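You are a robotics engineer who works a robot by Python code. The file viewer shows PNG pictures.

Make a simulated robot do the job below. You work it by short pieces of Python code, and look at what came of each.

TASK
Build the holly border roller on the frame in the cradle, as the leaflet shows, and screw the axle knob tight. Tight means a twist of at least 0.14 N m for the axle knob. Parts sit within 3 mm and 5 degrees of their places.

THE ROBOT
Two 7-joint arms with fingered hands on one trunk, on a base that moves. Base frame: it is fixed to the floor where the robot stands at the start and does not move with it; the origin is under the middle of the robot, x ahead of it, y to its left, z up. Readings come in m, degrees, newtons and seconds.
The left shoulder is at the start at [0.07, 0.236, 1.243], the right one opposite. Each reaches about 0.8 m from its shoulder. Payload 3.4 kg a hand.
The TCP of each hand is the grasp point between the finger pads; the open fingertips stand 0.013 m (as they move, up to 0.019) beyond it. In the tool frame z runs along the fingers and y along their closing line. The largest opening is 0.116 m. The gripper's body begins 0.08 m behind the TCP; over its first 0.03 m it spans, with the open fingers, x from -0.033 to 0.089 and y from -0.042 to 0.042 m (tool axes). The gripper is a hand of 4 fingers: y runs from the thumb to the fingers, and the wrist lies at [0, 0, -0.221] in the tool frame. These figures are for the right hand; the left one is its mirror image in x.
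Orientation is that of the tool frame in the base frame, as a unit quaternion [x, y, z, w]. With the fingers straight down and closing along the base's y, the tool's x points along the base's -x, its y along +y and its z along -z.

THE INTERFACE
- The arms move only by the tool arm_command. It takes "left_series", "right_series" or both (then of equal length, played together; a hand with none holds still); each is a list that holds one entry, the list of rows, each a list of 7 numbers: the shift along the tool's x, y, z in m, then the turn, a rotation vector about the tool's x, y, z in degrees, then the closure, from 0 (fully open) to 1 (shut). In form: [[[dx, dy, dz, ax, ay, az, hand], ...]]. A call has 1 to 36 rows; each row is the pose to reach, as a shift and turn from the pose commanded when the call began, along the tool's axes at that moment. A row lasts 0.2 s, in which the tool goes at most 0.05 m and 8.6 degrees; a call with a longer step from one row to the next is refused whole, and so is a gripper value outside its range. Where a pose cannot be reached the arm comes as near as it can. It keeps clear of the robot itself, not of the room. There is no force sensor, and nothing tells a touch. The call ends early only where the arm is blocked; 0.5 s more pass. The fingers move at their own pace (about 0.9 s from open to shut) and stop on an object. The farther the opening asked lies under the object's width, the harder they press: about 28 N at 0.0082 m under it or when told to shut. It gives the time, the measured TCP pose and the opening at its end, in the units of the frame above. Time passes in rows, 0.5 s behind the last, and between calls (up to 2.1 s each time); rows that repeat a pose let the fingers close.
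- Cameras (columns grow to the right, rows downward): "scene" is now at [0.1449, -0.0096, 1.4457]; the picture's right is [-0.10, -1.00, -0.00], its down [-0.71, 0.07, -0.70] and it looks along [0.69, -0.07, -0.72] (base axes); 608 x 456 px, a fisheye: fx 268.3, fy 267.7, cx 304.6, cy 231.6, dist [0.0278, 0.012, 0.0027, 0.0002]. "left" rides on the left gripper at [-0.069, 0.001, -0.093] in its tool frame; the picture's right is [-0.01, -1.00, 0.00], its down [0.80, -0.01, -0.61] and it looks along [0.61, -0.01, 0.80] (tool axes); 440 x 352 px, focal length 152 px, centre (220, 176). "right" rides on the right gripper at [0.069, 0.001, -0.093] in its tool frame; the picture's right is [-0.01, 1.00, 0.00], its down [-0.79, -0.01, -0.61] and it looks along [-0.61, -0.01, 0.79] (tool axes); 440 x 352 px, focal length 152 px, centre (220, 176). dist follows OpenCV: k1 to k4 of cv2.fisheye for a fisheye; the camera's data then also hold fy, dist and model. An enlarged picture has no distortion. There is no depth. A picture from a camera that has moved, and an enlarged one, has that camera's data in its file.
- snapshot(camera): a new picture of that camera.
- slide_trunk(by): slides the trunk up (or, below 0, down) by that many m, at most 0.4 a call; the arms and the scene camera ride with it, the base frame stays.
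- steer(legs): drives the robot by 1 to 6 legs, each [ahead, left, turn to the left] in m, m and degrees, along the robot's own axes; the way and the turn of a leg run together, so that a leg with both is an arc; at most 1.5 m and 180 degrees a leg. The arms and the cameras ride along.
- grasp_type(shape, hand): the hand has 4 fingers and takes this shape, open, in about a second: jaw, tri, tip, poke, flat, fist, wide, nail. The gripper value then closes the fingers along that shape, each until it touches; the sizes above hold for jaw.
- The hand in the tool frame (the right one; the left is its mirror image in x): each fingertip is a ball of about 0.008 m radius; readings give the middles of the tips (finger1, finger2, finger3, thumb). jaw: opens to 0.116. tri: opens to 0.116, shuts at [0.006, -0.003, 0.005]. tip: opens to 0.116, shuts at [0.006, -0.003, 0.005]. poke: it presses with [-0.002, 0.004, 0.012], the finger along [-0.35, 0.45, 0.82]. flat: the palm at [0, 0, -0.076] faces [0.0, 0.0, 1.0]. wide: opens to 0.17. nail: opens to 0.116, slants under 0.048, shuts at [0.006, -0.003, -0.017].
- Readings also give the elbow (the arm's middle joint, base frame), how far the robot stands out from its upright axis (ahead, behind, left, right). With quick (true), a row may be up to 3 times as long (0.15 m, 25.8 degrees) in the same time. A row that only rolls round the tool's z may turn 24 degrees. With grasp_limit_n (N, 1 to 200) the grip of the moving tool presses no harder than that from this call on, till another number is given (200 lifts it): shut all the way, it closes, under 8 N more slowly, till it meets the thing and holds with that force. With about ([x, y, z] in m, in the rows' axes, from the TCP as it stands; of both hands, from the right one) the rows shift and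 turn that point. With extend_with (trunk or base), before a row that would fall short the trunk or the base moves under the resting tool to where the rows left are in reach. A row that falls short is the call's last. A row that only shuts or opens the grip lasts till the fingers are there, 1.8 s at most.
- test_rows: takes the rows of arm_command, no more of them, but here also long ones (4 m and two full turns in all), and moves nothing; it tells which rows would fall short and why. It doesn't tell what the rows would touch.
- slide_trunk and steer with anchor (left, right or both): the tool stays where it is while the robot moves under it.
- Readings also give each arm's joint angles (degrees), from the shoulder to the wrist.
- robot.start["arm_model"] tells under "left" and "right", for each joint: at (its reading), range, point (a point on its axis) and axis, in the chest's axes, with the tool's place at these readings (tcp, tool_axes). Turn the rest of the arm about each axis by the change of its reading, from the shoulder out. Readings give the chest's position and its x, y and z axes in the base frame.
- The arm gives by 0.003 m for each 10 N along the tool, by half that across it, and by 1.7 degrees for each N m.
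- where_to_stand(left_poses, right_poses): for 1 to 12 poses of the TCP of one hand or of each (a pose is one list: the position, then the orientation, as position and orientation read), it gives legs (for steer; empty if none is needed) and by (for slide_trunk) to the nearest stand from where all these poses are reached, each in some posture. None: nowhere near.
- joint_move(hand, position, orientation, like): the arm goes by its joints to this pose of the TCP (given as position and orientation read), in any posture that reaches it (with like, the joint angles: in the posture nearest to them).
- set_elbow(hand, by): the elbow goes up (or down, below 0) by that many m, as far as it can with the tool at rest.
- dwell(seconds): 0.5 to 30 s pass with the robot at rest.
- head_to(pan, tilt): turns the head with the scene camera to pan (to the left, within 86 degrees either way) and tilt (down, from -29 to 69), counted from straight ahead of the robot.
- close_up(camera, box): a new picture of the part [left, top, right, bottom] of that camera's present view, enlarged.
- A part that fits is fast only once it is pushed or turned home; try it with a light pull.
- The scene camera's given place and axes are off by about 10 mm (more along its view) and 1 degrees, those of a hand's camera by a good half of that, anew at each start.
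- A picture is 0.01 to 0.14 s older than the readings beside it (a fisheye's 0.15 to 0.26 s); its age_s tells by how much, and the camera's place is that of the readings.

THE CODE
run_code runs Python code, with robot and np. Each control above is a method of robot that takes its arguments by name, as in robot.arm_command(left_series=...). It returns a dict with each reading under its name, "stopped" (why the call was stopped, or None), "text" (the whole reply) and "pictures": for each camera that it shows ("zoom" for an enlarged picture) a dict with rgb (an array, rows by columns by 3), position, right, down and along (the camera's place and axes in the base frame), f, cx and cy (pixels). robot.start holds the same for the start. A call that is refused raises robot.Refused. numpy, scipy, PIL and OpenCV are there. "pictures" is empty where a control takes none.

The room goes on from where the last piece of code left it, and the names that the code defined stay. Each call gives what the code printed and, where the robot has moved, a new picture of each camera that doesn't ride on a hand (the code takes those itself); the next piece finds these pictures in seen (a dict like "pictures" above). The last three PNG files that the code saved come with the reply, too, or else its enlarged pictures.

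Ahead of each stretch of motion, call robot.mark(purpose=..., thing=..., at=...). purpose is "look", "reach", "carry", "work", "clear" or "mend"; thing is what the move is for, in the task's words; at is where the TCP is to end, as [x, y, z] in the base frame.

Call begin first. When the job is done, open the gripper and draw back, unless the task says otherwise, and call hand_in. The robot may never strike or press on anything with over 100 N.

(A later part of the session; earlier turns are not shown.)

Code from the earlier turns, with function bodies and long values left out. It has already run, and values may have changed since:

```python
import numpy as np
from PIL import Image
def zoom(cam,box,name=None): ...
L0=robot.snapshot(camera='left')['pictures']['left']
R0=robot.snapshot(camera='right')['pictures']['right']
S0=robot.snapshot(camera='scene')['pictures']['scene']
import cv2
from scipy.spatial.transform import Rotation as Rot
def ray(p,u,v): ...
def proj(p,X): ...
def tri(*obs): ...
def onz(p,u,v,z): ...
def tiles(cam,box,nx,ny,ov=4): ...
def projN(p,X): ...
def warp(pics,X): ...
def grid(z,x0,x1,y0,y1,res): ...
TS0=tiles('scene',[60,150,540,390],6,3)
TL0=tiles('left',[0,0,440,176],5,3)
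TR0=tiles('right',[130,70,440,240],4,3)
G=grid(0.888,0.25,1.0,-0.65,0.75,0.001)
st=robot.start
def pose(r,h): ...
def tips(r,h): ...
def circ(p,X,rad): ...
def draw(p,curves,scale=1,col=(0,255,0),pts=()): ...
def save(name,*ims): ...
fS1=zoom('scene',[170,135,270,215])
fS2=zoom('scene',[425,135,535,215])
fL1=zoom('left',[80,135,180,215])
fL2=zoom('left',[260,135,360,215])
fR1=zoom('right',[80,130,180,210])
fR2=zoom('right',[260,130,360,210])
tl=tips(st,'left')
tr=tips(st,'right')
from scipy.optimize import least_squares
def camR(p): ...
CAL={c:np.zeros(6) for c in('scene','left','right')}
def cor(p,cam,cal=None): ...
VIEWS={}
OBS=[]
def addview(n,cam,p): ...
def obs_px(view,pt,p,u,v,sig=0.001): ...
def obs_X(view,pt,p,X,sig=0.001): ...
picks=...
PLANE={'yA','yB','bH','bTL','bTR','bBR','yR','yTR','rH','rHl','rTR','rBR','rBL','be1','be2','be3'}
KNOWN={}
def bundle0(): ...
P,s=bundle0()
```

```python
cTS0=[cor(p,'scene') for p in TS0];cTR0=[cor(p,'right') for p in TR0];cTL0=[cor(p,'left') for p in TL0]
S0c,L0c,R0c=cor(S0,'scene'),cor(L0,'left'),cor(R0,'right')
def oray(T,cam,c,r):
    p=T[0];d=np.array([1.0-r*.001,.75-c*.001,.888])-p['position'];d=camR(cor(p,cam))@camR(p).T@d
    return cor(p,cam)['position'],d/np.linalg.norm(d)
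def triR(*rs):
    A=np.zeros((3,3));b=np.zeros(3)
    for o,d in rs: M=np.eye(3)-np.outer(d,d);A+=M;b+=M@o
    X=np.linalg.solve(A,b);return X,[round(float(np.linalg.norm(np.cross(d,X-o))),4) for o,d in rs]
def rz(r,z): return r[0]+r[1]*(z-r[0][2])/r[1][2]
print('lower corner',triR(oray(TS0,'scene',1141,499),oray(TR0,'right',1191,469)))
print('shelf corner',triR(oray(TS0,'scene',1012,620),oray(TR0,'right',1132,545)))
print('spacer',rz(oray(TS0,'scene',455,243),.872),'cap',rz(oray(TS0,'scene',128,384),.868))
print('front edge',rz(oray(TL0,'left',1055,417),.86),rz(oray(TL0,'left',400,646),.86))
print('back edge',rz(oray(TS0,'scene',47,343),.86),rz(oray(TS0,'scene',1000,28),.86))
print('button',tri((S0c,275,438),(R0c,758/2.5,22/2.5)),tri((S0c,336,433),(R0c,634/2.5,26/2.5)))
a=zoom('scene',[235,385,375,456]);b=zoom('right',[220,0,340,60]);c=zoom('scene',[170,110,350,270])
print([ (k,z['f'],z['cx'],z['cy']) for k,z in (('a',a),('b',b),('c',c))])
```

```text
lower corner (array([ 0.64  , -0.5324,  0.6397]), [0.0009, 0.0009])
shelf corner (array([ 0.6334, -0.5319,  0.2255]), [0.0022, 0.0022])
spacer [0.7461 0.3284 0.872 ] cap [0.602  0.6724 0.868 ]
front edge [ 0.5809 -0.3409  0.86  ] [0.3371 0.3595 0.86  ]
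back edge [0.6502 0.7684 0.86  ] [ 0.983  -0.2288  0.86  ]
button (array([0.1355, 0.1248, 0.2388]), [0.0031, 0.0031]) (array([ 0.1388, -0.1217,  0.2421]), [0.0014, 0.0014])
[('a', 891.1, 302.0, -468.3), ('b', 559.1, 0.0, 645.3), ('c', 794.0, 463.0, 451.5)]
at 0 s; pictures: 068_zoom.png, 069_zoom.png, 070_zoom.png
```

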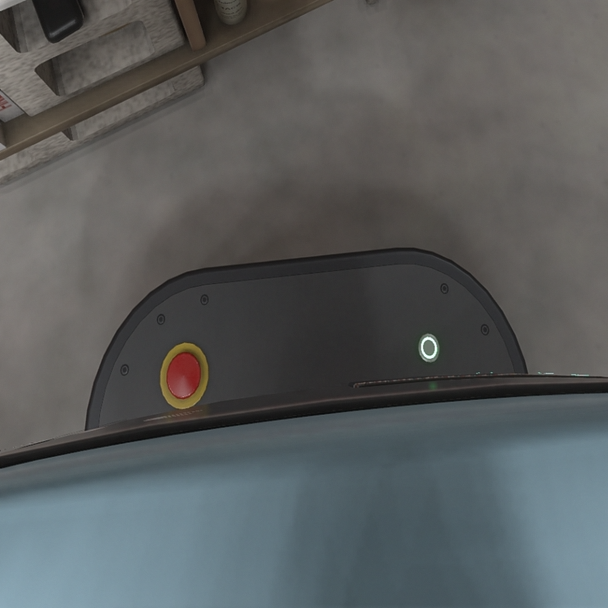

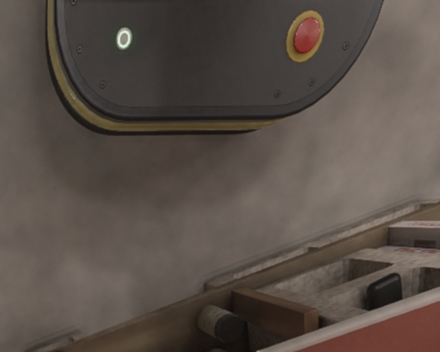

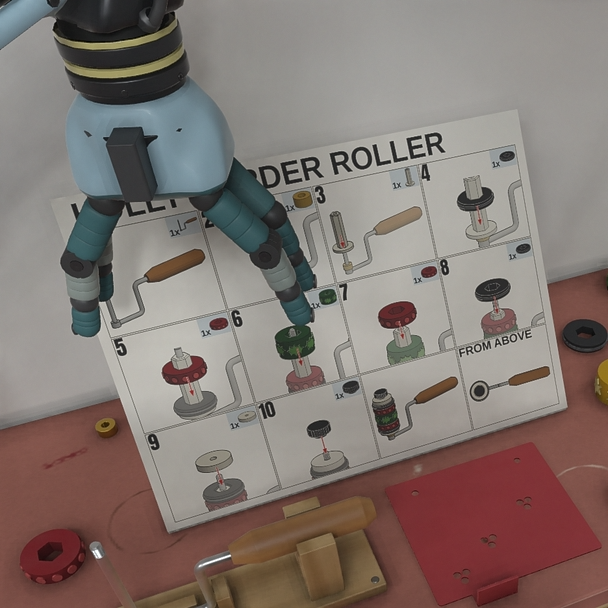

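```python
ang=np.arctan2(0.5809-0.3371,0.3595+0.3409);print(np.degrees(ang))
def Rz(a): return Rot.from_euler('z',a,degrees=True).as_matrix()
TH=np.degrees(ang);RT=Rz(TH)
toT=lambda X:RT.T@np.array(X,float)
frT=lambda X:RT@np.array(X,float)
P['spacer']=np.array([.7461,.3284,.872]);P['cap']=np.array([.602,.6724,.868])
for k in ('axtop','collar','spacer','cap','red1','red2','green','k1','k2','yel','coretop','knob','lfL','lfR','lf2','blue'): print(k,toT(P[k]))
print('edge',toT([.5809,-.3409,.86]),'lower',toT([.64,-.5324,.64]),'shelf',toT([.6334,-.5319,.2255]),'back',toT([.6502,.7684,.86]),toT([.983,-.2288,.86]))
cc=cor(c,'scene');ac=cor(a,'scene');bc=cor(b,'right')
print('base front',onz(ac,310,255,.235),onz(bc,190,120,.235),onz(bc,190,135,.05))
print('block',toT(onz(ac,205,90,0)),toT(onz(bc,206,283,0)))
# leaflet top corners: plane Y'=const
for nm,uv,ref in (('TR',(519,110),'lfR'),('TL',(51,198),'lfL')):
    o,d=ray(cc,*uv);o=toT(o);d=toT(d);y=toT(P[ref])[1];print(nm,o+d*(y-o[1])/d[1])
print(tri((cc,519,110),(R0c,679/2.5,656/2.5)))
```

```text
19.19233292058228
axtop [0.5434 0.0635 0.9919]
collar [0.544  0.0629 0.8812]
spacer [0.8126 0.0649 0.872 ]
cap [0.7896 0.4371 0.868 ]
red1 [0.662  0.129  0.8725]
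red2 [ 0.5139 -0.3964  0.8715]
green [ 0.8152 -0.5705  0.8859]
k1 [ 0.7475 -0.4701  0.8674]
k2 [ 0.6949 -0.5811  0.8665]
yel [ 0.6508 -0.4577  0.8869]
coretop [ 0.611  -0.615   0.9373]
knob [ 0.5859 -0.7388  0.8637]
lfL [0.6479 0.0289 0.864 ]
lfR [ 0.6436 -0.3905  0.8645]
lf2 [ 0.6589 -0.7154  0.8544]
blue [0.7062 0.4217 0.8744]
edge [ 0.4365 -0.5129  0.86  ] lower [ 0.4294 -0.7132  0.64  ] shelf [ 0.4233 -0.7106  0.2255] back [0.8667 0.5119 0.86  ] [ 0.8531 -0.5392  0.86  ]
base front [ 0.2208 -0.0082  0.235 ] [ 0.2187 -0.014   0.235 ] [0.219 0.035 0.05 ]
block [ 0.4463 -0.0248  0.    ] [ 0.4534 -0.0263  0.    ]
TR [ 0.7882 -0.3905  1.1275]
TL [0.8241 0.0289 1.1153]
(array([ 0.8875, -0.112 ,  1.1139]), [0.0066, 0.0066])
at 0 s; pictures: none, as the robot has not moved
```

```python
AM=robot.start['arm_model']
def fk(h,q,full=False):
    m=AM[h];R=np.eye(3);t=np.zeros(3);pts=[];axs=[]
    for i in range(7):
        a=np.array(m['axis'][i]);a=a/np.linalg.norm(a);p=np.array(m['point'][i])
        pts.append(R@p+t);axs.append(R@a)
        Ri=Rot.from_rotvec(a*np.radians(q[i]-m['at'][i])).as_matrix()
        t=R@(p-Ri@p)+t;R=R@Ri
    p=R@np.array(m['tcp'])+t;Rt=R@np.array(m['tool_axes']).T
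    return (p,Rt,np.array(pts),np.array(axs)) if full else (p,Rt)
def ik(h,p,R,q0,w=1e-4):
    rg=np.array(AM[h]['range']);q0=np.clip(q0,rg[:,0]+2.1,rg[:,1]-2.1)
    def f(q):
        a,B=fk(h,q);return np.r_[(a-p),Rot.from_matrix(R.T@B).as_rotvec()*.2,w*np.radians(q-q0)]
    s=least_squares(f,q0,bounds=(rg[:,0]+2,rg[:,1]-2));return s.x,np.linalg.norm(s.fun[:6])
def ori(xaz,tilt=0,taz=0):
    "fingers down, tool x at azimuth xaz (bench frame); wrist leans by tilt toward azimuth taz"
    x=Rz(xaz)@[1,0,0];z=np.array([0,0,-1.]);R=np.stack([x,np.cross(z,x),z],1)
    ax=np.cross([0,0,1],Rz(taz)@[1,0,0]);return Rot.from_rotvec(ax*np.radians(tilt)).as_matrix()@R
# left camera is on tool -x, right camera on tool +x
T={'L spacer':('left',[.8126,.065,.872],ori(-45,30,135)),'L spacer2':('left',[.8126,.065,.872],ori(135,30,135)),
'L axle tilt':('left',[.544,.063,1.02],ori(-45,30,135)),'L red1':('left',[.662,.129,.874],ori(-90)),'L axle':('left',[.544,.063,1.02],ori(-90)),
'L cap':('left',[.7896,.437,.874],ori(0)),'L cap t':('left',[.7896,.437,.874],ori(20,20,200)),
'R core':('right',[.611,-.615,.93],ori(180)),'R axle hi':('right',[.544,.063,1.08],ori(-90)),'R axle lo':('right',[.544,.063,.92],ori(-90)),
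'R k1':('right',[.7475,-.47,.874],ori(180)),'R k2':('right',[.695,-.581,.874],ori(180)),'R green':('right',[.815,-.5705,.88],ori(180,12,180)),
'R red2':('right',[.514,-.396,.874],ori(180)),'R knob':('right',[.586,-.739,.874],ori(180))}
q0={'left':np.array(st['left_joint angles']),'right':np.array([80,40,-60,60,-60,90,0.])}
for Yr,zc in ((-.08,1.2),(-.15,1.15)):
    print('stand',Yr,zc)
    for k,(h,p,R) in T.items():
        pc=np.array(p)-[.17,Yr,zc];w=pc-R[:,2]*.221;sh=np.array([.0665,.236*(1 if h=='left' else -1),0])
        print(k,'wrist dist %.3f'%np.linalg.norm(w-sh))
```

```text
stand -0.08 1.2
L spacer wrist dist 0.517
L spacer2 wrist dist 0.517
L axle tilt wrist dist 0.230
L red1 wrist dist 0.439
L axle wrist dist 0.324
L cap wrist dist 0.629
L cap t wrist dist 0.558
R core wrist dist 0.482
R axle hi wrist dist 0.498
R axle lo wrist dist 0.492
R k1 wrist dist 0.544
R k2 wrist dist 0.540
R green wrist dist 0.599
R red2 wrist dist 0.307
R knob wrist dist 0.559
stand -0.15 1.15
L spacer wrist dist 0.509
L spacer2 wrist dist 0.509
L axle tilt wrist dist 0.244
L red1 wrist dist 0.431
L axle wrist dist 0.322
L cap wrist dist 0.657
L cap t wrist dist 0.585
R core wrist dist 0.439
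R axle hi wrist dist 0.565
R axle lo wrist dist 0.544
R k1 wrist dist 0.521
R k2 wrist dist 0.501
R green wrist dist 0.566
R red2 wrist dist 0.283
R knob wrist dist 0.500
at 0 s; pictures: none, as the robot has not moved
```

```python
def iks(h,p,R,n=12,seed=0):
    rg=np.array(AM[h]['range']);rs=np.random.RandomState(seed);out=[]
    for i in range(n):
        q,e=ik(h,p,R,np.array([rs.uniform(20,130),rs.uniform(0,90),rs.uniform(-100,100),rs.uniform(20,110),rs.uniform(-120,120),rs.uniform(-90,100),rs.uniform(-120,120)]))
        if e<1e-3: out.append(q)
    return out
def chestp(p,stand): return np.array(p)-np.array(stand)
stand=[.17,-.11,1.2]
qL=np.array(st['left_joint angles']);qR=np.array(st['right_joint angles'])
for k,(h,p,R) in {'sp low':('left',[.8126,.065,.872],ori(-45,30,135)),'sp up':('left',[.8126,.065,.872],ori(135,30,135)),
  'ax low':('left',[.544,.063,1.01],ori(-90,30,90)),'ax low seat':('left',[.544,.063,.895],ori(-90,30,90)),
  'ax low45':('left',[.544,.063,1.01],ori(-45,30,135)),'ax up':('left',[.544,.063,1.01],ori(90,30,90)),
  'red1':('left',[.662,.129,.874],ori(-90)),'red1b':('left',[.662,.129,.874],ori(0)),'axv':('left',[.544,.063,1.02],ori(-90))}.items():
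    q,e=ik(h,chestp(p,stand),R,qL);print(k,q.round(0),round(e,4),fk(h,q,True)[2][3]+stand)
for k in T:
    h,p,R=T[k]
    if h=='right':
        q,e=ik(h,chestp(p,stand),R,qR);print(k,q.round(0),round(e,4),fk(h,q,True)[2][3]+stand)
```

```text
sp low [  64.   35.  -72.   66. -100.   56.   70.] 0.0 [0.4564 0.2617 1.1046]
sp up [  69.   36.  -79.   66.  -95.   52. -110.] 0.0 [0.4601 0.2646 1.1185]
ax low [ 91.  77. -91. 127. -69.  68.  46.] 0.0 [0.326  0.3869 1.2018]
ax low seat [ 73.  74. -94. 122. -82.  54.  40.] 0.0 [0.336  0.3812 1.1681]
ax low45 [  13.   30.   -3.  142. -123.  113.   90.] 0.0096 [0.3175 0.2643 0.9761]
ax up [  80.   77.  -79.  127.  -71.   70. -133.] 0.0 [0.3263 0.3866 1.1897]
red1 [  74.   50.  -88.   93. -101.   81.   44.] 0.0 [0.4281 0.3173 1.1485]
red1b [  69.   49.  -80.   93. -104.   84.  133.] 0.0 [0.4243 0.3161 1.1327]
axv [ 94.  56. -86. 125. -84.  94.  70.] 0.0 [0.4132 0.3371 1.215 ]
R core [-38. 117.   9.  85. -63.  62.  90.] 0.0 [ 0.3372 -0.5877  1.2826]
R axle hi [-64. 145.  81. 124. -72.  51.  87.] 0.1703 [ 0.4543 -0.479   1.3022]
R axle lo [-64. 145.  60. 129. -87.  35.  90.] 0.2012 [ 0.4567 -0.4818  1.2928]
R k1 [-64. 145.  21.  74. -46.  46. 100.] 0.0305 [ 0.4548 -0.4937  1.2779]
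R k2 [-64. 145.   3.  65. -23.  49.  74.] 0.0059 [ 0.451  -0.501   1.2739]
R green [-64. 145.   9.  64. -28.  33.  79.] 0.0523 [ 0.4525 -0.4984  1.275 ]
R red2 [-42. 126.  12. 129. -90.  47. 146.] 0.0 [ 0.3679 -0.5637  1.3038]
R knob [-63. 114.  17.  56. -49.  60.  62.] 0.0 [ 0.3563 -0.5911  1.2306]
at 0 s; pictures: none, as the robot has not moved
```

```python
for k in ('R core','R axle hi'):
    h,p,R=T[k]
    for q in iks(h,chestp(p,stand),R,14): print(k,q.round(0),(fk(h,q,True)[2][3]+stand))
qn=np.array([70,45,-80,80,-100,80,0.])
for k in T:
    h,p,R=T[k]
    if h=='right':
        q,e=ik(h,chestp(p,stand),R,qn);print(k,q.round(0),round(e,4),fk(h,q,True)[2][3]+stand)
```

```text
R core [117.   4. 131.  85.  52.  55.  24.] [ 0.4859 -0.3861  1.3091]
R core [ 77.  81. -83.  85. -92.  83.  95.] [ 0.3083 -0.6106  1.187 ]
R core [ 53.  -1.  56.  85. 133. 113.  26.] [ 0.4664 -0.3661  1.0509]
R core [ 50.  79. -53.  85. -97.  88.  94.] [ 0.3066 -0.6091  1.1656]
R core [  53.   -1.   56.   85.  -47. -113. -154.] [ 0.4664 -0.3664  1.0508]
R core [  53.   -1.   56.   85.  -47. -113. -154.] [ 0.4664 -0.3664  1.0508]
R core [  22.   50.    5.   85.   47. -113.  -98.] [ 0.3294 -0.5567  1.0508]
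R core [120.   7. 135.  85.  46.  53.  27.] [ 0.4788 -0.3978  1.3196]
R core [ 40.  76. -40.  85.  80. -91. -86.] [ 0.3065 -0.6071  1.1527]
R core [ 81. -10.  88.  85.  99.  89.  14.] [ 0.5079 -0.3282  1.1592]
R core [  97.   -7.  107.   85.  -98.  -75. -166.] [ 0.5103 -0.3371  1.2253]
R axle hi [ 121.  -20. -105.   63.  -51.   82.   77.] [ 0.4515 -0.2266  1.3241]
R axle hi [  91.  -21.  -71.   63.   82. -107.  -97.] [ 0.4821 -0.2225  1.2149]
R axle hi [ 125.  -21. -109.   63.  -46.   80.   75.] [ 0.4436 -0.223   1.3338]
R axle hi [ 92. -20. -72.  64. -96. 106.  84.] [ 0.4827 -0.2242  1.2197]
R axle hi [  91.  -21.  -71.   63.   83. -107.  -97.] [ 0.4823 -0.2229  1.2161]
R axle hi [  94.  -20.  -74.   63.   87. -105.  -96.] [ 0.4828 -0.2255  1.225 ]
R axle hi [ 91. -21. -71.  64. -97. 107.  83.] [ 0.4823 -0.2229  1.2155]
R core [ 71.  80. -77.  85. -93.  84.  95.] 0.0 [ 0.3078 -0.6104  1.183 ]
R axle hi [ 96. -20. -76.  64. -91. 103.  84.] 0.0 [ 0.483  -0.2275  1.2322]
R axle lo [  73.  -18.  -84.   66. -109.   94.   83.] 0.0 [ 0.4785 -0.2346  1.1313]
R k1 [  71.   42.  -75.   56. -103.   84.  103.] 0.0 [ 0.4478 -0.5089  1.1351]
R k2 [ 68.  58. -75.  61. -98.  81.  92.] 0.0 [ 0.3949 -0.5635  1.1459]
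R green [  74.   27.  -46.   11. -124.   71.   71.] 0.0052 [ 0.4858 -0.4507  1.1511]
R red2 [  61.   79.  -81.  129. -107.   78.  141.] 0.0 [ 0.3076 -0.6089  1.1661]
R knob [ 65.  76. -79.  56. -87.  76.  69.] 0.0 [ 0.3219 -0.6047  1.167 ]
at 0 s; pictures: none, as the robot has not moved
```

```python
out=np.array([onz(ac,u,v,.23) for u,v in ((86,428),(95,370),(120,320),(160,283),(200,268),(310,256),(405,247),(450,256),(490,290),(515,335),(527,372))])
print(out[:,:2])
for hd in (0,8,12): print(hd,'extent',(out@Rz(hd).T)[:,0].max())
def toC(p,R,s): 
    Q=Rz(s[3]);return Q.T@(np.array(p)-np.array(s[:3])),Q.T@R
T2={'sp':('left',[.8126,.065,.872],ori(-45,30,135)),'ax hi':('left',[.544,.063,1.01],ori(-90,30,90)),'ax seat':('left',[.544,.063,.895],ori(-90,30,90)),
'red1':('left',[.662,.129,.874],ori(-90)),'axv':('left',[.544,.063,1.02],ori(-90))}
T2.update({k:v for k,v in T.items() if v[0]=='right'});T2['R green']=('right',[.815,-.5705,.88],ori(180,15,180))
for s_ in ([.16,-.11,1.19,8],[.155,-.12,1.19,10]):
    print(s_)
    for k,(h,p,R) in T2.items():
        q,e=ik(h,*toC(p,R,s_),qn);print('  ',k,q.round(0),round(e,4))
```

```text
[[ 0.1078  0.2191]
 [ 0.1485  0.2137]
 [ 0.1843  0.1911]
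 [ 0.2105  0.151 ]
 [ 0.2195  0.109 ]
 [ 0.2203 -0.0081]
 [ 0.2199 -0.1103]
 [ 0.2088 -0.1569]
 [ 0.1783 -0.1933]
 [ 0.1419 -0.2109]
 [ 0.114  -0.2163]]
0 extent 0.22031985650067895
8 extent 0.23314961213599333
12 extent 0.23806550986892855
[0.16, -0.11, 1.19, 8]
   sp [ 69.  15. -71.  44. -98.  58.  59.] 0.0
   ax hi [ 74.  59. -70. 116. -74.  77.  47.] 0.0
   ax seat [ 61.  58. -76. 113. -85.  66.  40.] 0.0
   red1 [  72.   34.  -81.   80. -104.   87.   38.] 0.0
   axv [ 86.  41. -76. 114. -88. 102.  65.] 0.0
   R core [ 70.  94. -78.  89. -89.  82.  93.] 0.0
   R axle hi [ 96.  -8. -76.  72. -88. 104.  89.] 0.0
   R axle lo [  74.   -7.  -82.   76. -108.   95.   88.] 0.0
   R k1 [ 69.  57. -75.  66. -99.  83. 106.] 0.0
   R k2 [ 67.  72. -77.  68. -93.  79.  93.] 0.0
   R green [ 70.  54. -72.  41. -97.  68.  84.] 0.0
   R red2 [  65.   93.  -87.  134. -104.   74.  141.] 0.0
   R knob [ 64.  89. -84.  60. -80.  73.  67.] 0.0
[0.155, -0.12, 1.19, 10]
   sp [ 71.   9. -71.  33. -95.  58.  52.] 0.0
   ax hi [ 74.  56. -70. 113. -74.  79.  44.] 0.0
   ax seat [ 62.  55. -76. 109. -84.  67.  37.] 0.0
   red1 [  73.   30.  -81.   75. -104.   86.   35.] 0.0
   axv [ 82.  38. -73. 111. -91. 104.  62.] 0.0
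   R core [ 69.  96. -78.  91. -88.  81.  95.] 0.0
   R axle hi [ 96.  -8. -76.  70. -88. 104.  89.] 0.0
   R axle lo [  74.   -6.  -82.   74. -108.   95.   88.] 0.0
   R k1 [ 69.  59. -75.  67. -99.  83. 107.] 0.0
   R k2 [ 67.  75. -78.  70. -92.  78.  95.] 0.0
   R green [ 69.  57. -72.  45. -97.  67.  86.] 0.0
   R red2 [  66.   94.  -88.  135. -104.   74.  143.] 0.0
   R knob [ 53.  92. -75.  63. -78.  71.  69.] 0.0
at 0 s; pictures: none, as the robot has not moved
```

```python
STAND=[.16,-.11,1.194,8]
pc,Rc=toC([.60,-.60,1.07],ori(180),STAND)
q,e=ik('right',pc,Rc,np.array([70,80,-78,89,-89,82,93.]));print(q.round(0),e,pc)
tgt=pc+np.array([0.0037,0,1.2439])
robot.mark(purpose='reach',thing='hex core',at=list(map(float,frT([.60,-.60,1.07]))))
r=robot.joint_move(hand='right',position=tgt.tolist(),orientation=Rot.from_matrix(Rc).as_quat().tolist(),like=q.tolist())
print(r['text'])
```

```text
[ 77.  94. -61.  92. -89. 106.  96.] 2.911612843470171e-08 [ 0.3675 -0.5465 -0.124 ]
t: 3.3
left_position: [0.5684, 0.1385, 1.1487]
left_orientation: [0.0, 1.0, 0.001, -0.001]
left_grip_width: 0.1159
left_shape: jaw
left_fingertips: [[-0.0191, 0.0655, 0.0048], [0.0191, 0.0657, 0.0047], [0.0186, -0.0668, 0.0044], [-0.0181, -0.0662, 0.0054]]
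left_joint angles: [98.7, 22.4, -79.2, 63.6, -88.9, 106.2, -47.9]
left_elbow: [0.3289, 0.3156, 1.2893]
right_position: [0.372, -0.5465, 1.1208]
right_orientation: [0.068, 0.998, -0.001, -0.002]
right_grip_width: 0.1161
right_shape: jaw
right_fingertips: [[0.0192, 0.0655, 0.0051], [-0.0182, 0.066, 0.0051], [-0.0197, -0.066, 0.0047], [0.0183, -0.0663, 0.0048]]
right_joint angles: [61.3, 94.7, -45.7, 92.4, -87.2, 105.7, 96.7]
right_elbow: [0.0803, -0.5103, 1.2592]
trunk travel left (down, up): [-0.75, 0.19]
robot x, y, heading: [0.0035, -0.001, -0.2]
stands out: [0.664, 0.263, 0.384, 0.625]
chest position: [0.003, -0.0014, 1.2406]
chest axes: [[1.0, 0.0, -0.0026], [0.0, 1.0, 0.0013], [0.0026, -0.0013, 1.0]]
head pan, tilt: [-5.5, 45.7]
at 3 s; pictures: scene
```

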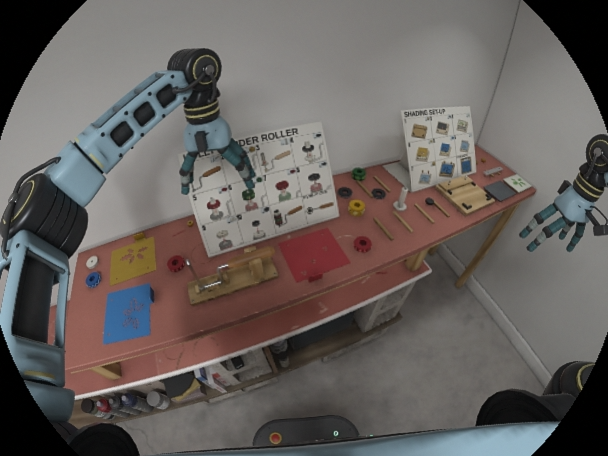

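```python
TR1=tiles('right',[150,70,440,260],4,3)
th=np.radians(TH+8);D=frT([.16,-.11,0])[:2]
V=np.array([[np.sin(th)/th,-(1-np.cos(th))/th],[(1-np.cos(th))/th,np.sin(th)/th]])
al=np.linalg.solve(V,D);print(D,al)
robot.mark(purpose='reach',thing='spacer',at=list(map(float,frT([.703,.107,1.10]))))
r=robot.steer(legs=[[float(al[0]),float(al[1]),float(TH+8)]])
print(r['text'])
print(toT(list(r['robot x, y, heading'][:2])+[0]),toT(r['left_position']),toT(r['right_position']))
```

```text
[ 0.1873 -0.0513] [ 0.1716 -0.0948]
t: 7.0
left_position: [0.6321, 0.3206, 1.1483]
left_orientation: [-0.217, 0.976, 0.0, -0.001]
left_grip_width: 0.1159
left_shape: jaw
left_fingertips: [[-0.0191, 0.0655, 0.0048], [0.0191, 0.0657, 0.0047], [0.0186, -0.0668, 0.0044], [-0.0181, -0.0662, 0.0054]]
left_joint angles: [98.7, 22.5, -79.1, 63.8, -88.9, 106.3, -47.8]
left_elbow: [0.3404, 0.3771, 1.2894]
right_position: [0.7429, -0.3846, 1.119]
right_orientation: [-0.149, 0.989, 0.0, -0.002]
right_grip_width: 0.1161
right_shape: jaw
right_fingertips: [[0.0192, 0.0655, 0.0051], [-0.0182, 0.066, 0.0051], [-0.0197, -0.066, 0.0047], [0.0183, -0.0663, 0.0048]]
right_joint angles: [61.3, 95.1, -45.8, 92.7, -86.8, 105.4, 96.7]
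right_elbow: [0.46, -0.4772, 1.2614]
trunk travel left (down, up): [-0.748, 0.192]
robot x, y, heading: [0.176, -0.0506, 25.0]
stands out: [0.665, 0.263, 0.383, 0.625]
chest position: [0.18, -0.0464, 1.2407]
chest axes: [[0.906, 0.4233, -0.0039], [-0.4233, 0.906, 0.0018], [0.0043, 0.0, 1.0]]
head pan, tilt: [-5.5, 45.7]
stopped in leg 1: the robot was blocked; the commanded pose is now the measured one
[ 0.1496 -0.1056  0.    ] [0.7024 0.095  1.1483] [ 0.5752 -0.6074  1.119 ]
at 7 s; pictures: scene, 082_zoom.png, 083_zoom.png, 084_zoom.png
```

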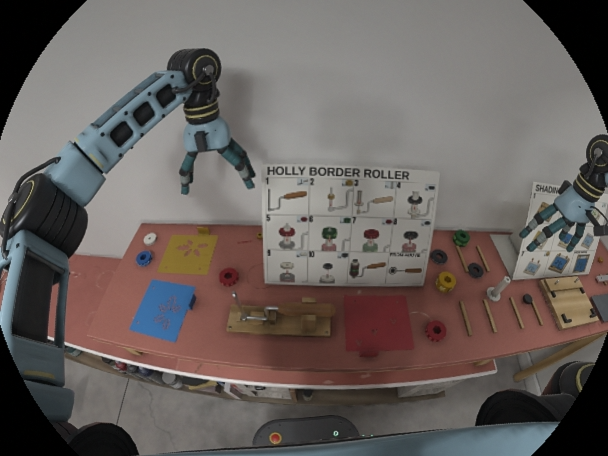

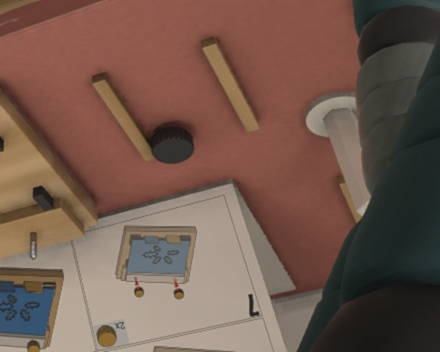

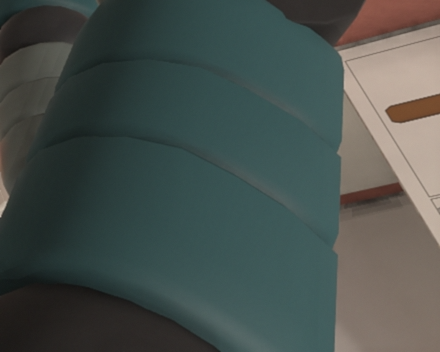

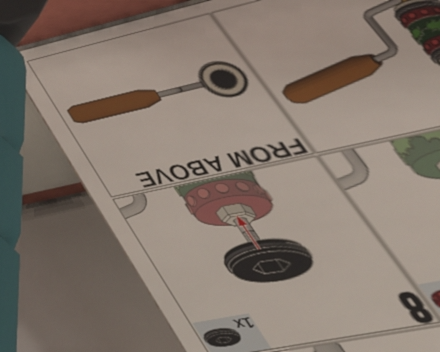

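```python
st1=r
a=zoom('scene',[200,340,420,456])
L1=robot.snapshot(camera='left')['pictures']['left'];R1=robot.snapshot(camera='right')['pictures']['right']
save('a',a['rgb']);save('b',draw(L1,[],2.2));save('c',draw(R1,[],2.2))
```

```text
at 7 s; pictures: a.png, b.png, c.png
```

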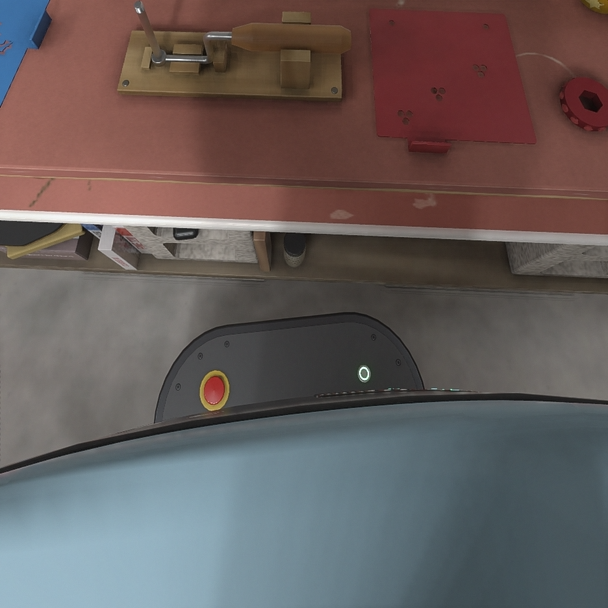

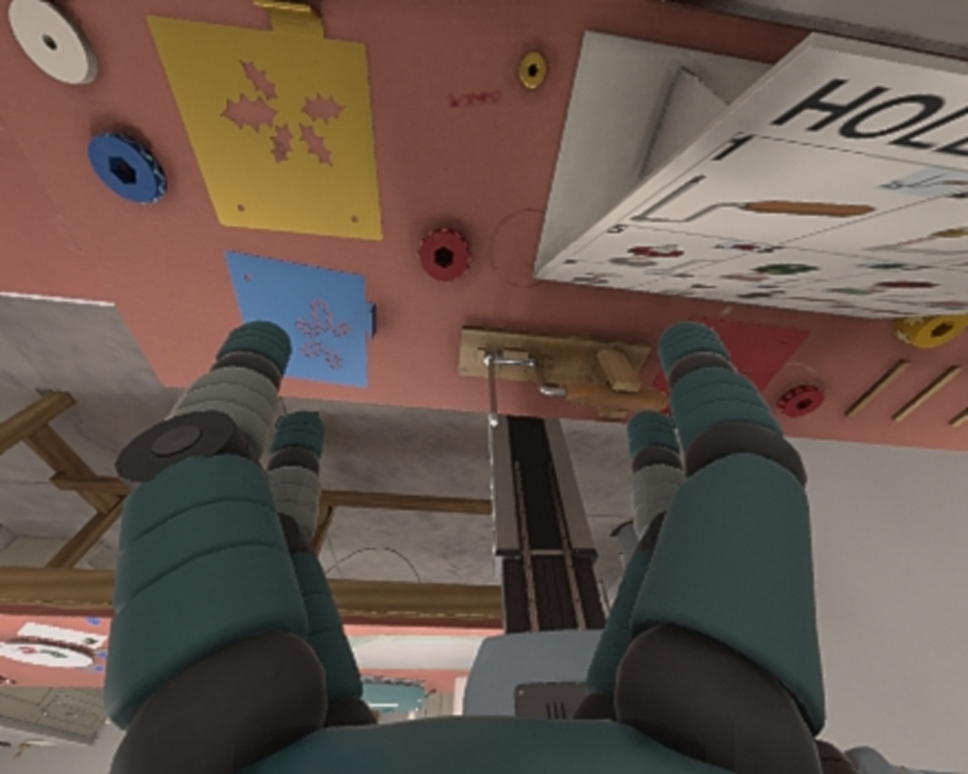

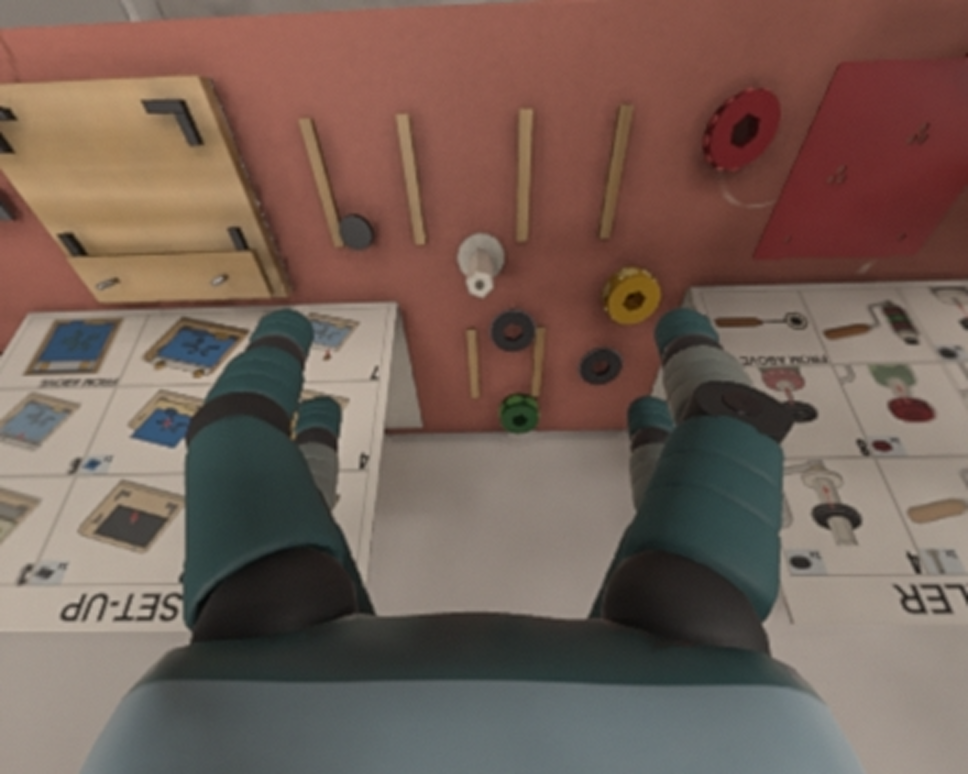

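```python
TS1=tiles('scene',[120,215,560,375],6,2)
TL1=tiles('left',[0,0,440,200],6,3)
TR2=tiles('right',[110,20,440,210],5,3)
a=zoom('scene',[258,160,352,254]);b=zoom('scene',[345,165,439,259]);c=zoom('scene',[300,235,430,300])
save('a',a['rgb'],b['rgb'])
def gridT(z,x0,x1,y0,y1,res): return grid(z,x0,x1,y0,y1,res)@RT.T
G=gridT(0.86,0.40,0.95,-0.85,0.55,0.001)
save('b',np.vstack([warp([cor(p,'scene') for p in TS1],G),warp([cor(p,'left') for p in TL1],G)]))
save('c',np.vstack([warp([cor(p,'right') for p in TR2],G),warp([cor(p,'right') for p in TR1],G)]))
```

```text
at 7 s; pictures: a.png, b.png, c.png
```

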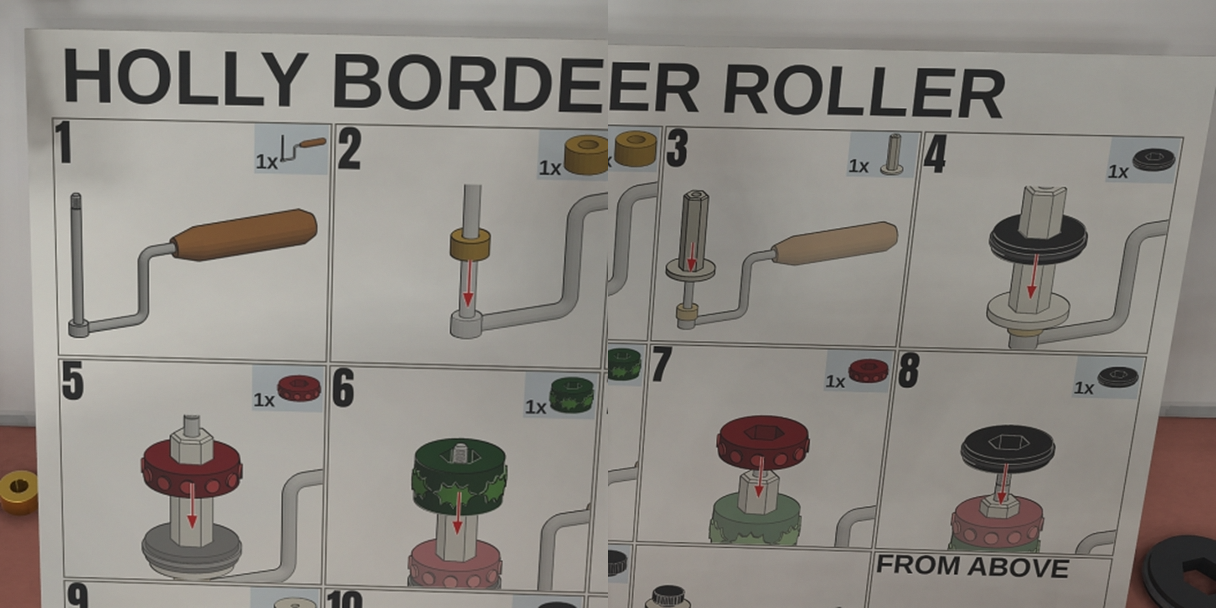

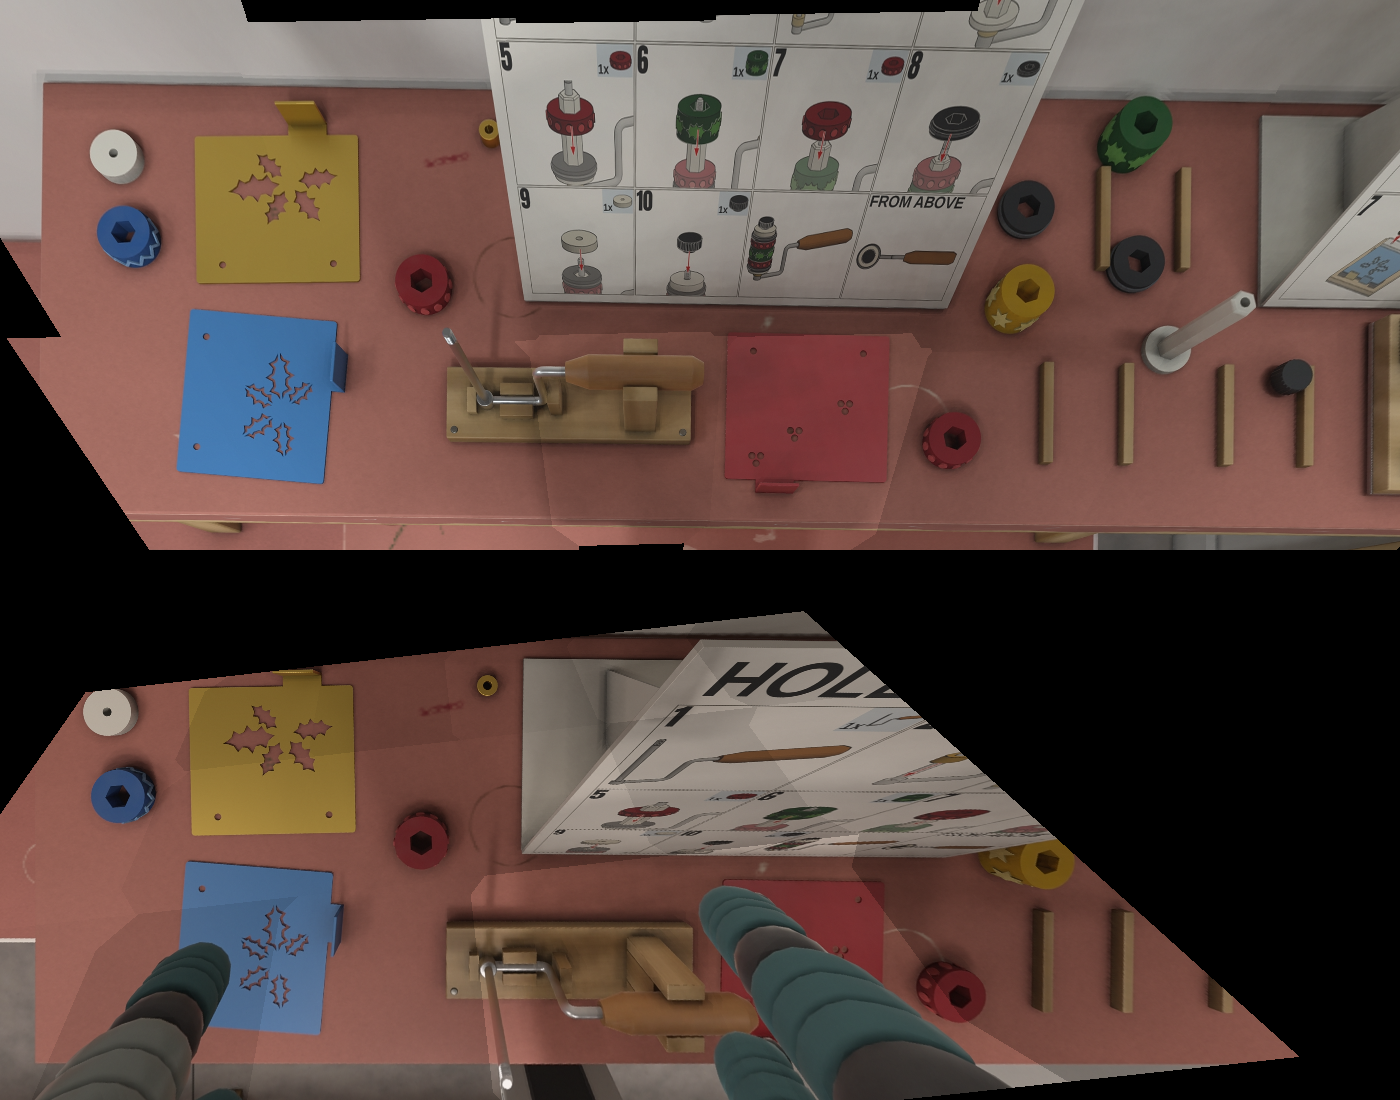

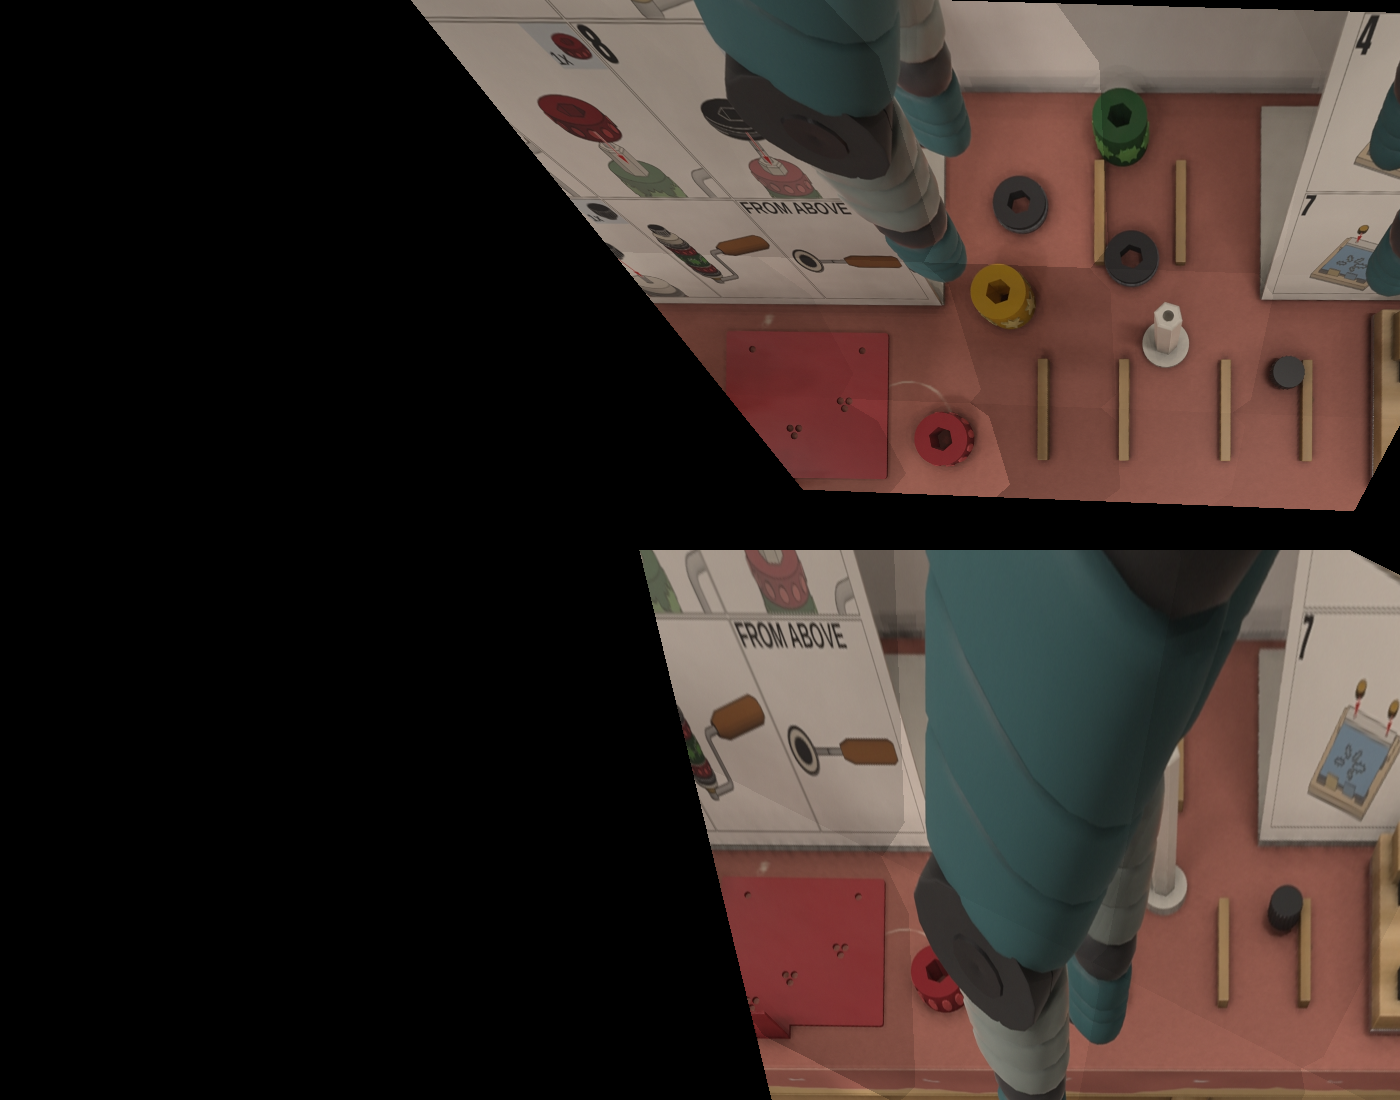

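```python
from scipy import ndimage as ndi
for p_,r_,h in ((L0,st,'left'),(L1,st1,'left'),(R0,st,'right'),(R1,st1,'right')):
    a_,B=pose(r_,h);print(h,B.T@(p_['position']-a_),B.T@p_['along'])
DB={}   # view name -> dict(cam, stand, tiles)
for n,cam,sd,Tl in (('S0','scene',0,TS0),('L0','left',0,TL0),('R0','right',0,TR0),('R1','right',0,TR1),('S1','scene',1,TS1),('L1','left',1,TL1),('R2','right',1,TR2)):
    DB[n]=dict(cam=cam,stand=sd,tiles=list(Tl),dp=np.zeros(6))
def cview(n,p=None):
    v=DB[n];return cor(v['tiles'][0] if p is None else p,v['cam'],CAL[v['cam']]+v['dp'])
def ctiles(n): return [cview(n,p) for p in DB[n]['tiles']]
def newview(n,cam,stand=1):
    p=robot.snapshot(camera=cam)['pictures'][cam];DB[n]=dict(cam=cam,stand=stand,tiles=[] if cam=='scene' else [p],dp=np.zeros(6),full=p);return p
def look(n,XT,mag=6):
    v=DB[n];cam=v['cam'];full=v['full'];u,w=proj(cor(full,cam,CAL[cam]+v['dp']),frT(XT))
    W,H=(608,456) if cam=='scene' else (440,352)
    bw,bh=(608/mag,608/mag) if cam=='scene' else (W/mag,H/mag)
    if cam=='scene': bw*=.8;bh*=.8
    l=np.clip(u-bw/2,0,W-bw);t=np.clip(w-bh/2,0,H-bh)
    z=zoom(cam,[int(l),int(t),int(np.ceil(l+bw)),int(np.ceil(t+bh))]);v['tiles'].append(z);return z
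def warp(pics,X):
    # finest tile that covers the patch centre first
    out=np.zeros(X.shape[:2]+(3,),np.uint8);best=np.zeros(X.shape[:2])
    for p in pics:
        u,v=projN(p,X);H,W=p['rgb'].shape[:2]
        m=np.nan_to_num(np.minimum(np.minimum(u,W-u),np.minimum(v,H-v)),nan=-1)
        ok=m>1.5
        if not ok.any(): continue
        sc=p['f']*(0.2+ok.mean()**2)
        im=cv2.remap(np.ascontiguousarray(p['rgb']),np.nan_to_num(u-.5).astype(np.float32),np.nan_to_num(v-.5).astype(np.float32),cv2.INTER_CUBIC)
        k=ok&(sc>best);out[k]=im[k];best[k]=sc
    return out
def patch(n,c,half,N=300):
    t=(np.arange(N)+.5)/N*2*half-half
    X=np.zeros((N,N,3));X[...,0]=c[0]-t[:,None];X[...,1]=c[1]-t[None,:];X[...,2]=c[2]
    return warp(ctiles(n),X@RT.T)
DB['L1']['full']=L1;DB['R2']['full']=R1;DB['S1']['full']=robot.snapshot(camera='scene')['pictures']['scene']
F={k:toT(v) for k,v in P.items()}
F['knob'][2]=.872;F['knob'][:2]=[.579,-.736]
ims=[look('R2',F[k])['rgb'] for k in ('coretop','k1','k2','green','knob','red2')]
save('a',np.vstack([np.hstack(ims[:3]),np.hstack(ims[3:])]))
ims=[look('L1',F[k])['rgb'] for k in ('spacer','red1','cap','axtop','collar','yA')]
save('b',np.vstack([np.hstack(ims[:3]),np.hstack(ims[3:])]))
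ims=[look('S1',F[k]-[0,0,dz])['rgb'] for k,dz in (('axtop',.05),('coretop',.03))]
save('c',*ims)
```

```text
left [-0.0682 -0.0007 -0.0929] [ 0.6061 -0.0049  0.7954]
left [-0.069  -0.0007 -0.0929] [ 0.6084 -0.0036  0.7937]
right [ 0.0685  0.0016 -0.0934] [-0.6054 -0.0033  0.7959]
right [ 0.0686  0.0006 -0.0919] [-0.6086 -0.0058  0.7935]
at 7 s; pictures: a.png, b.png, c.png
```

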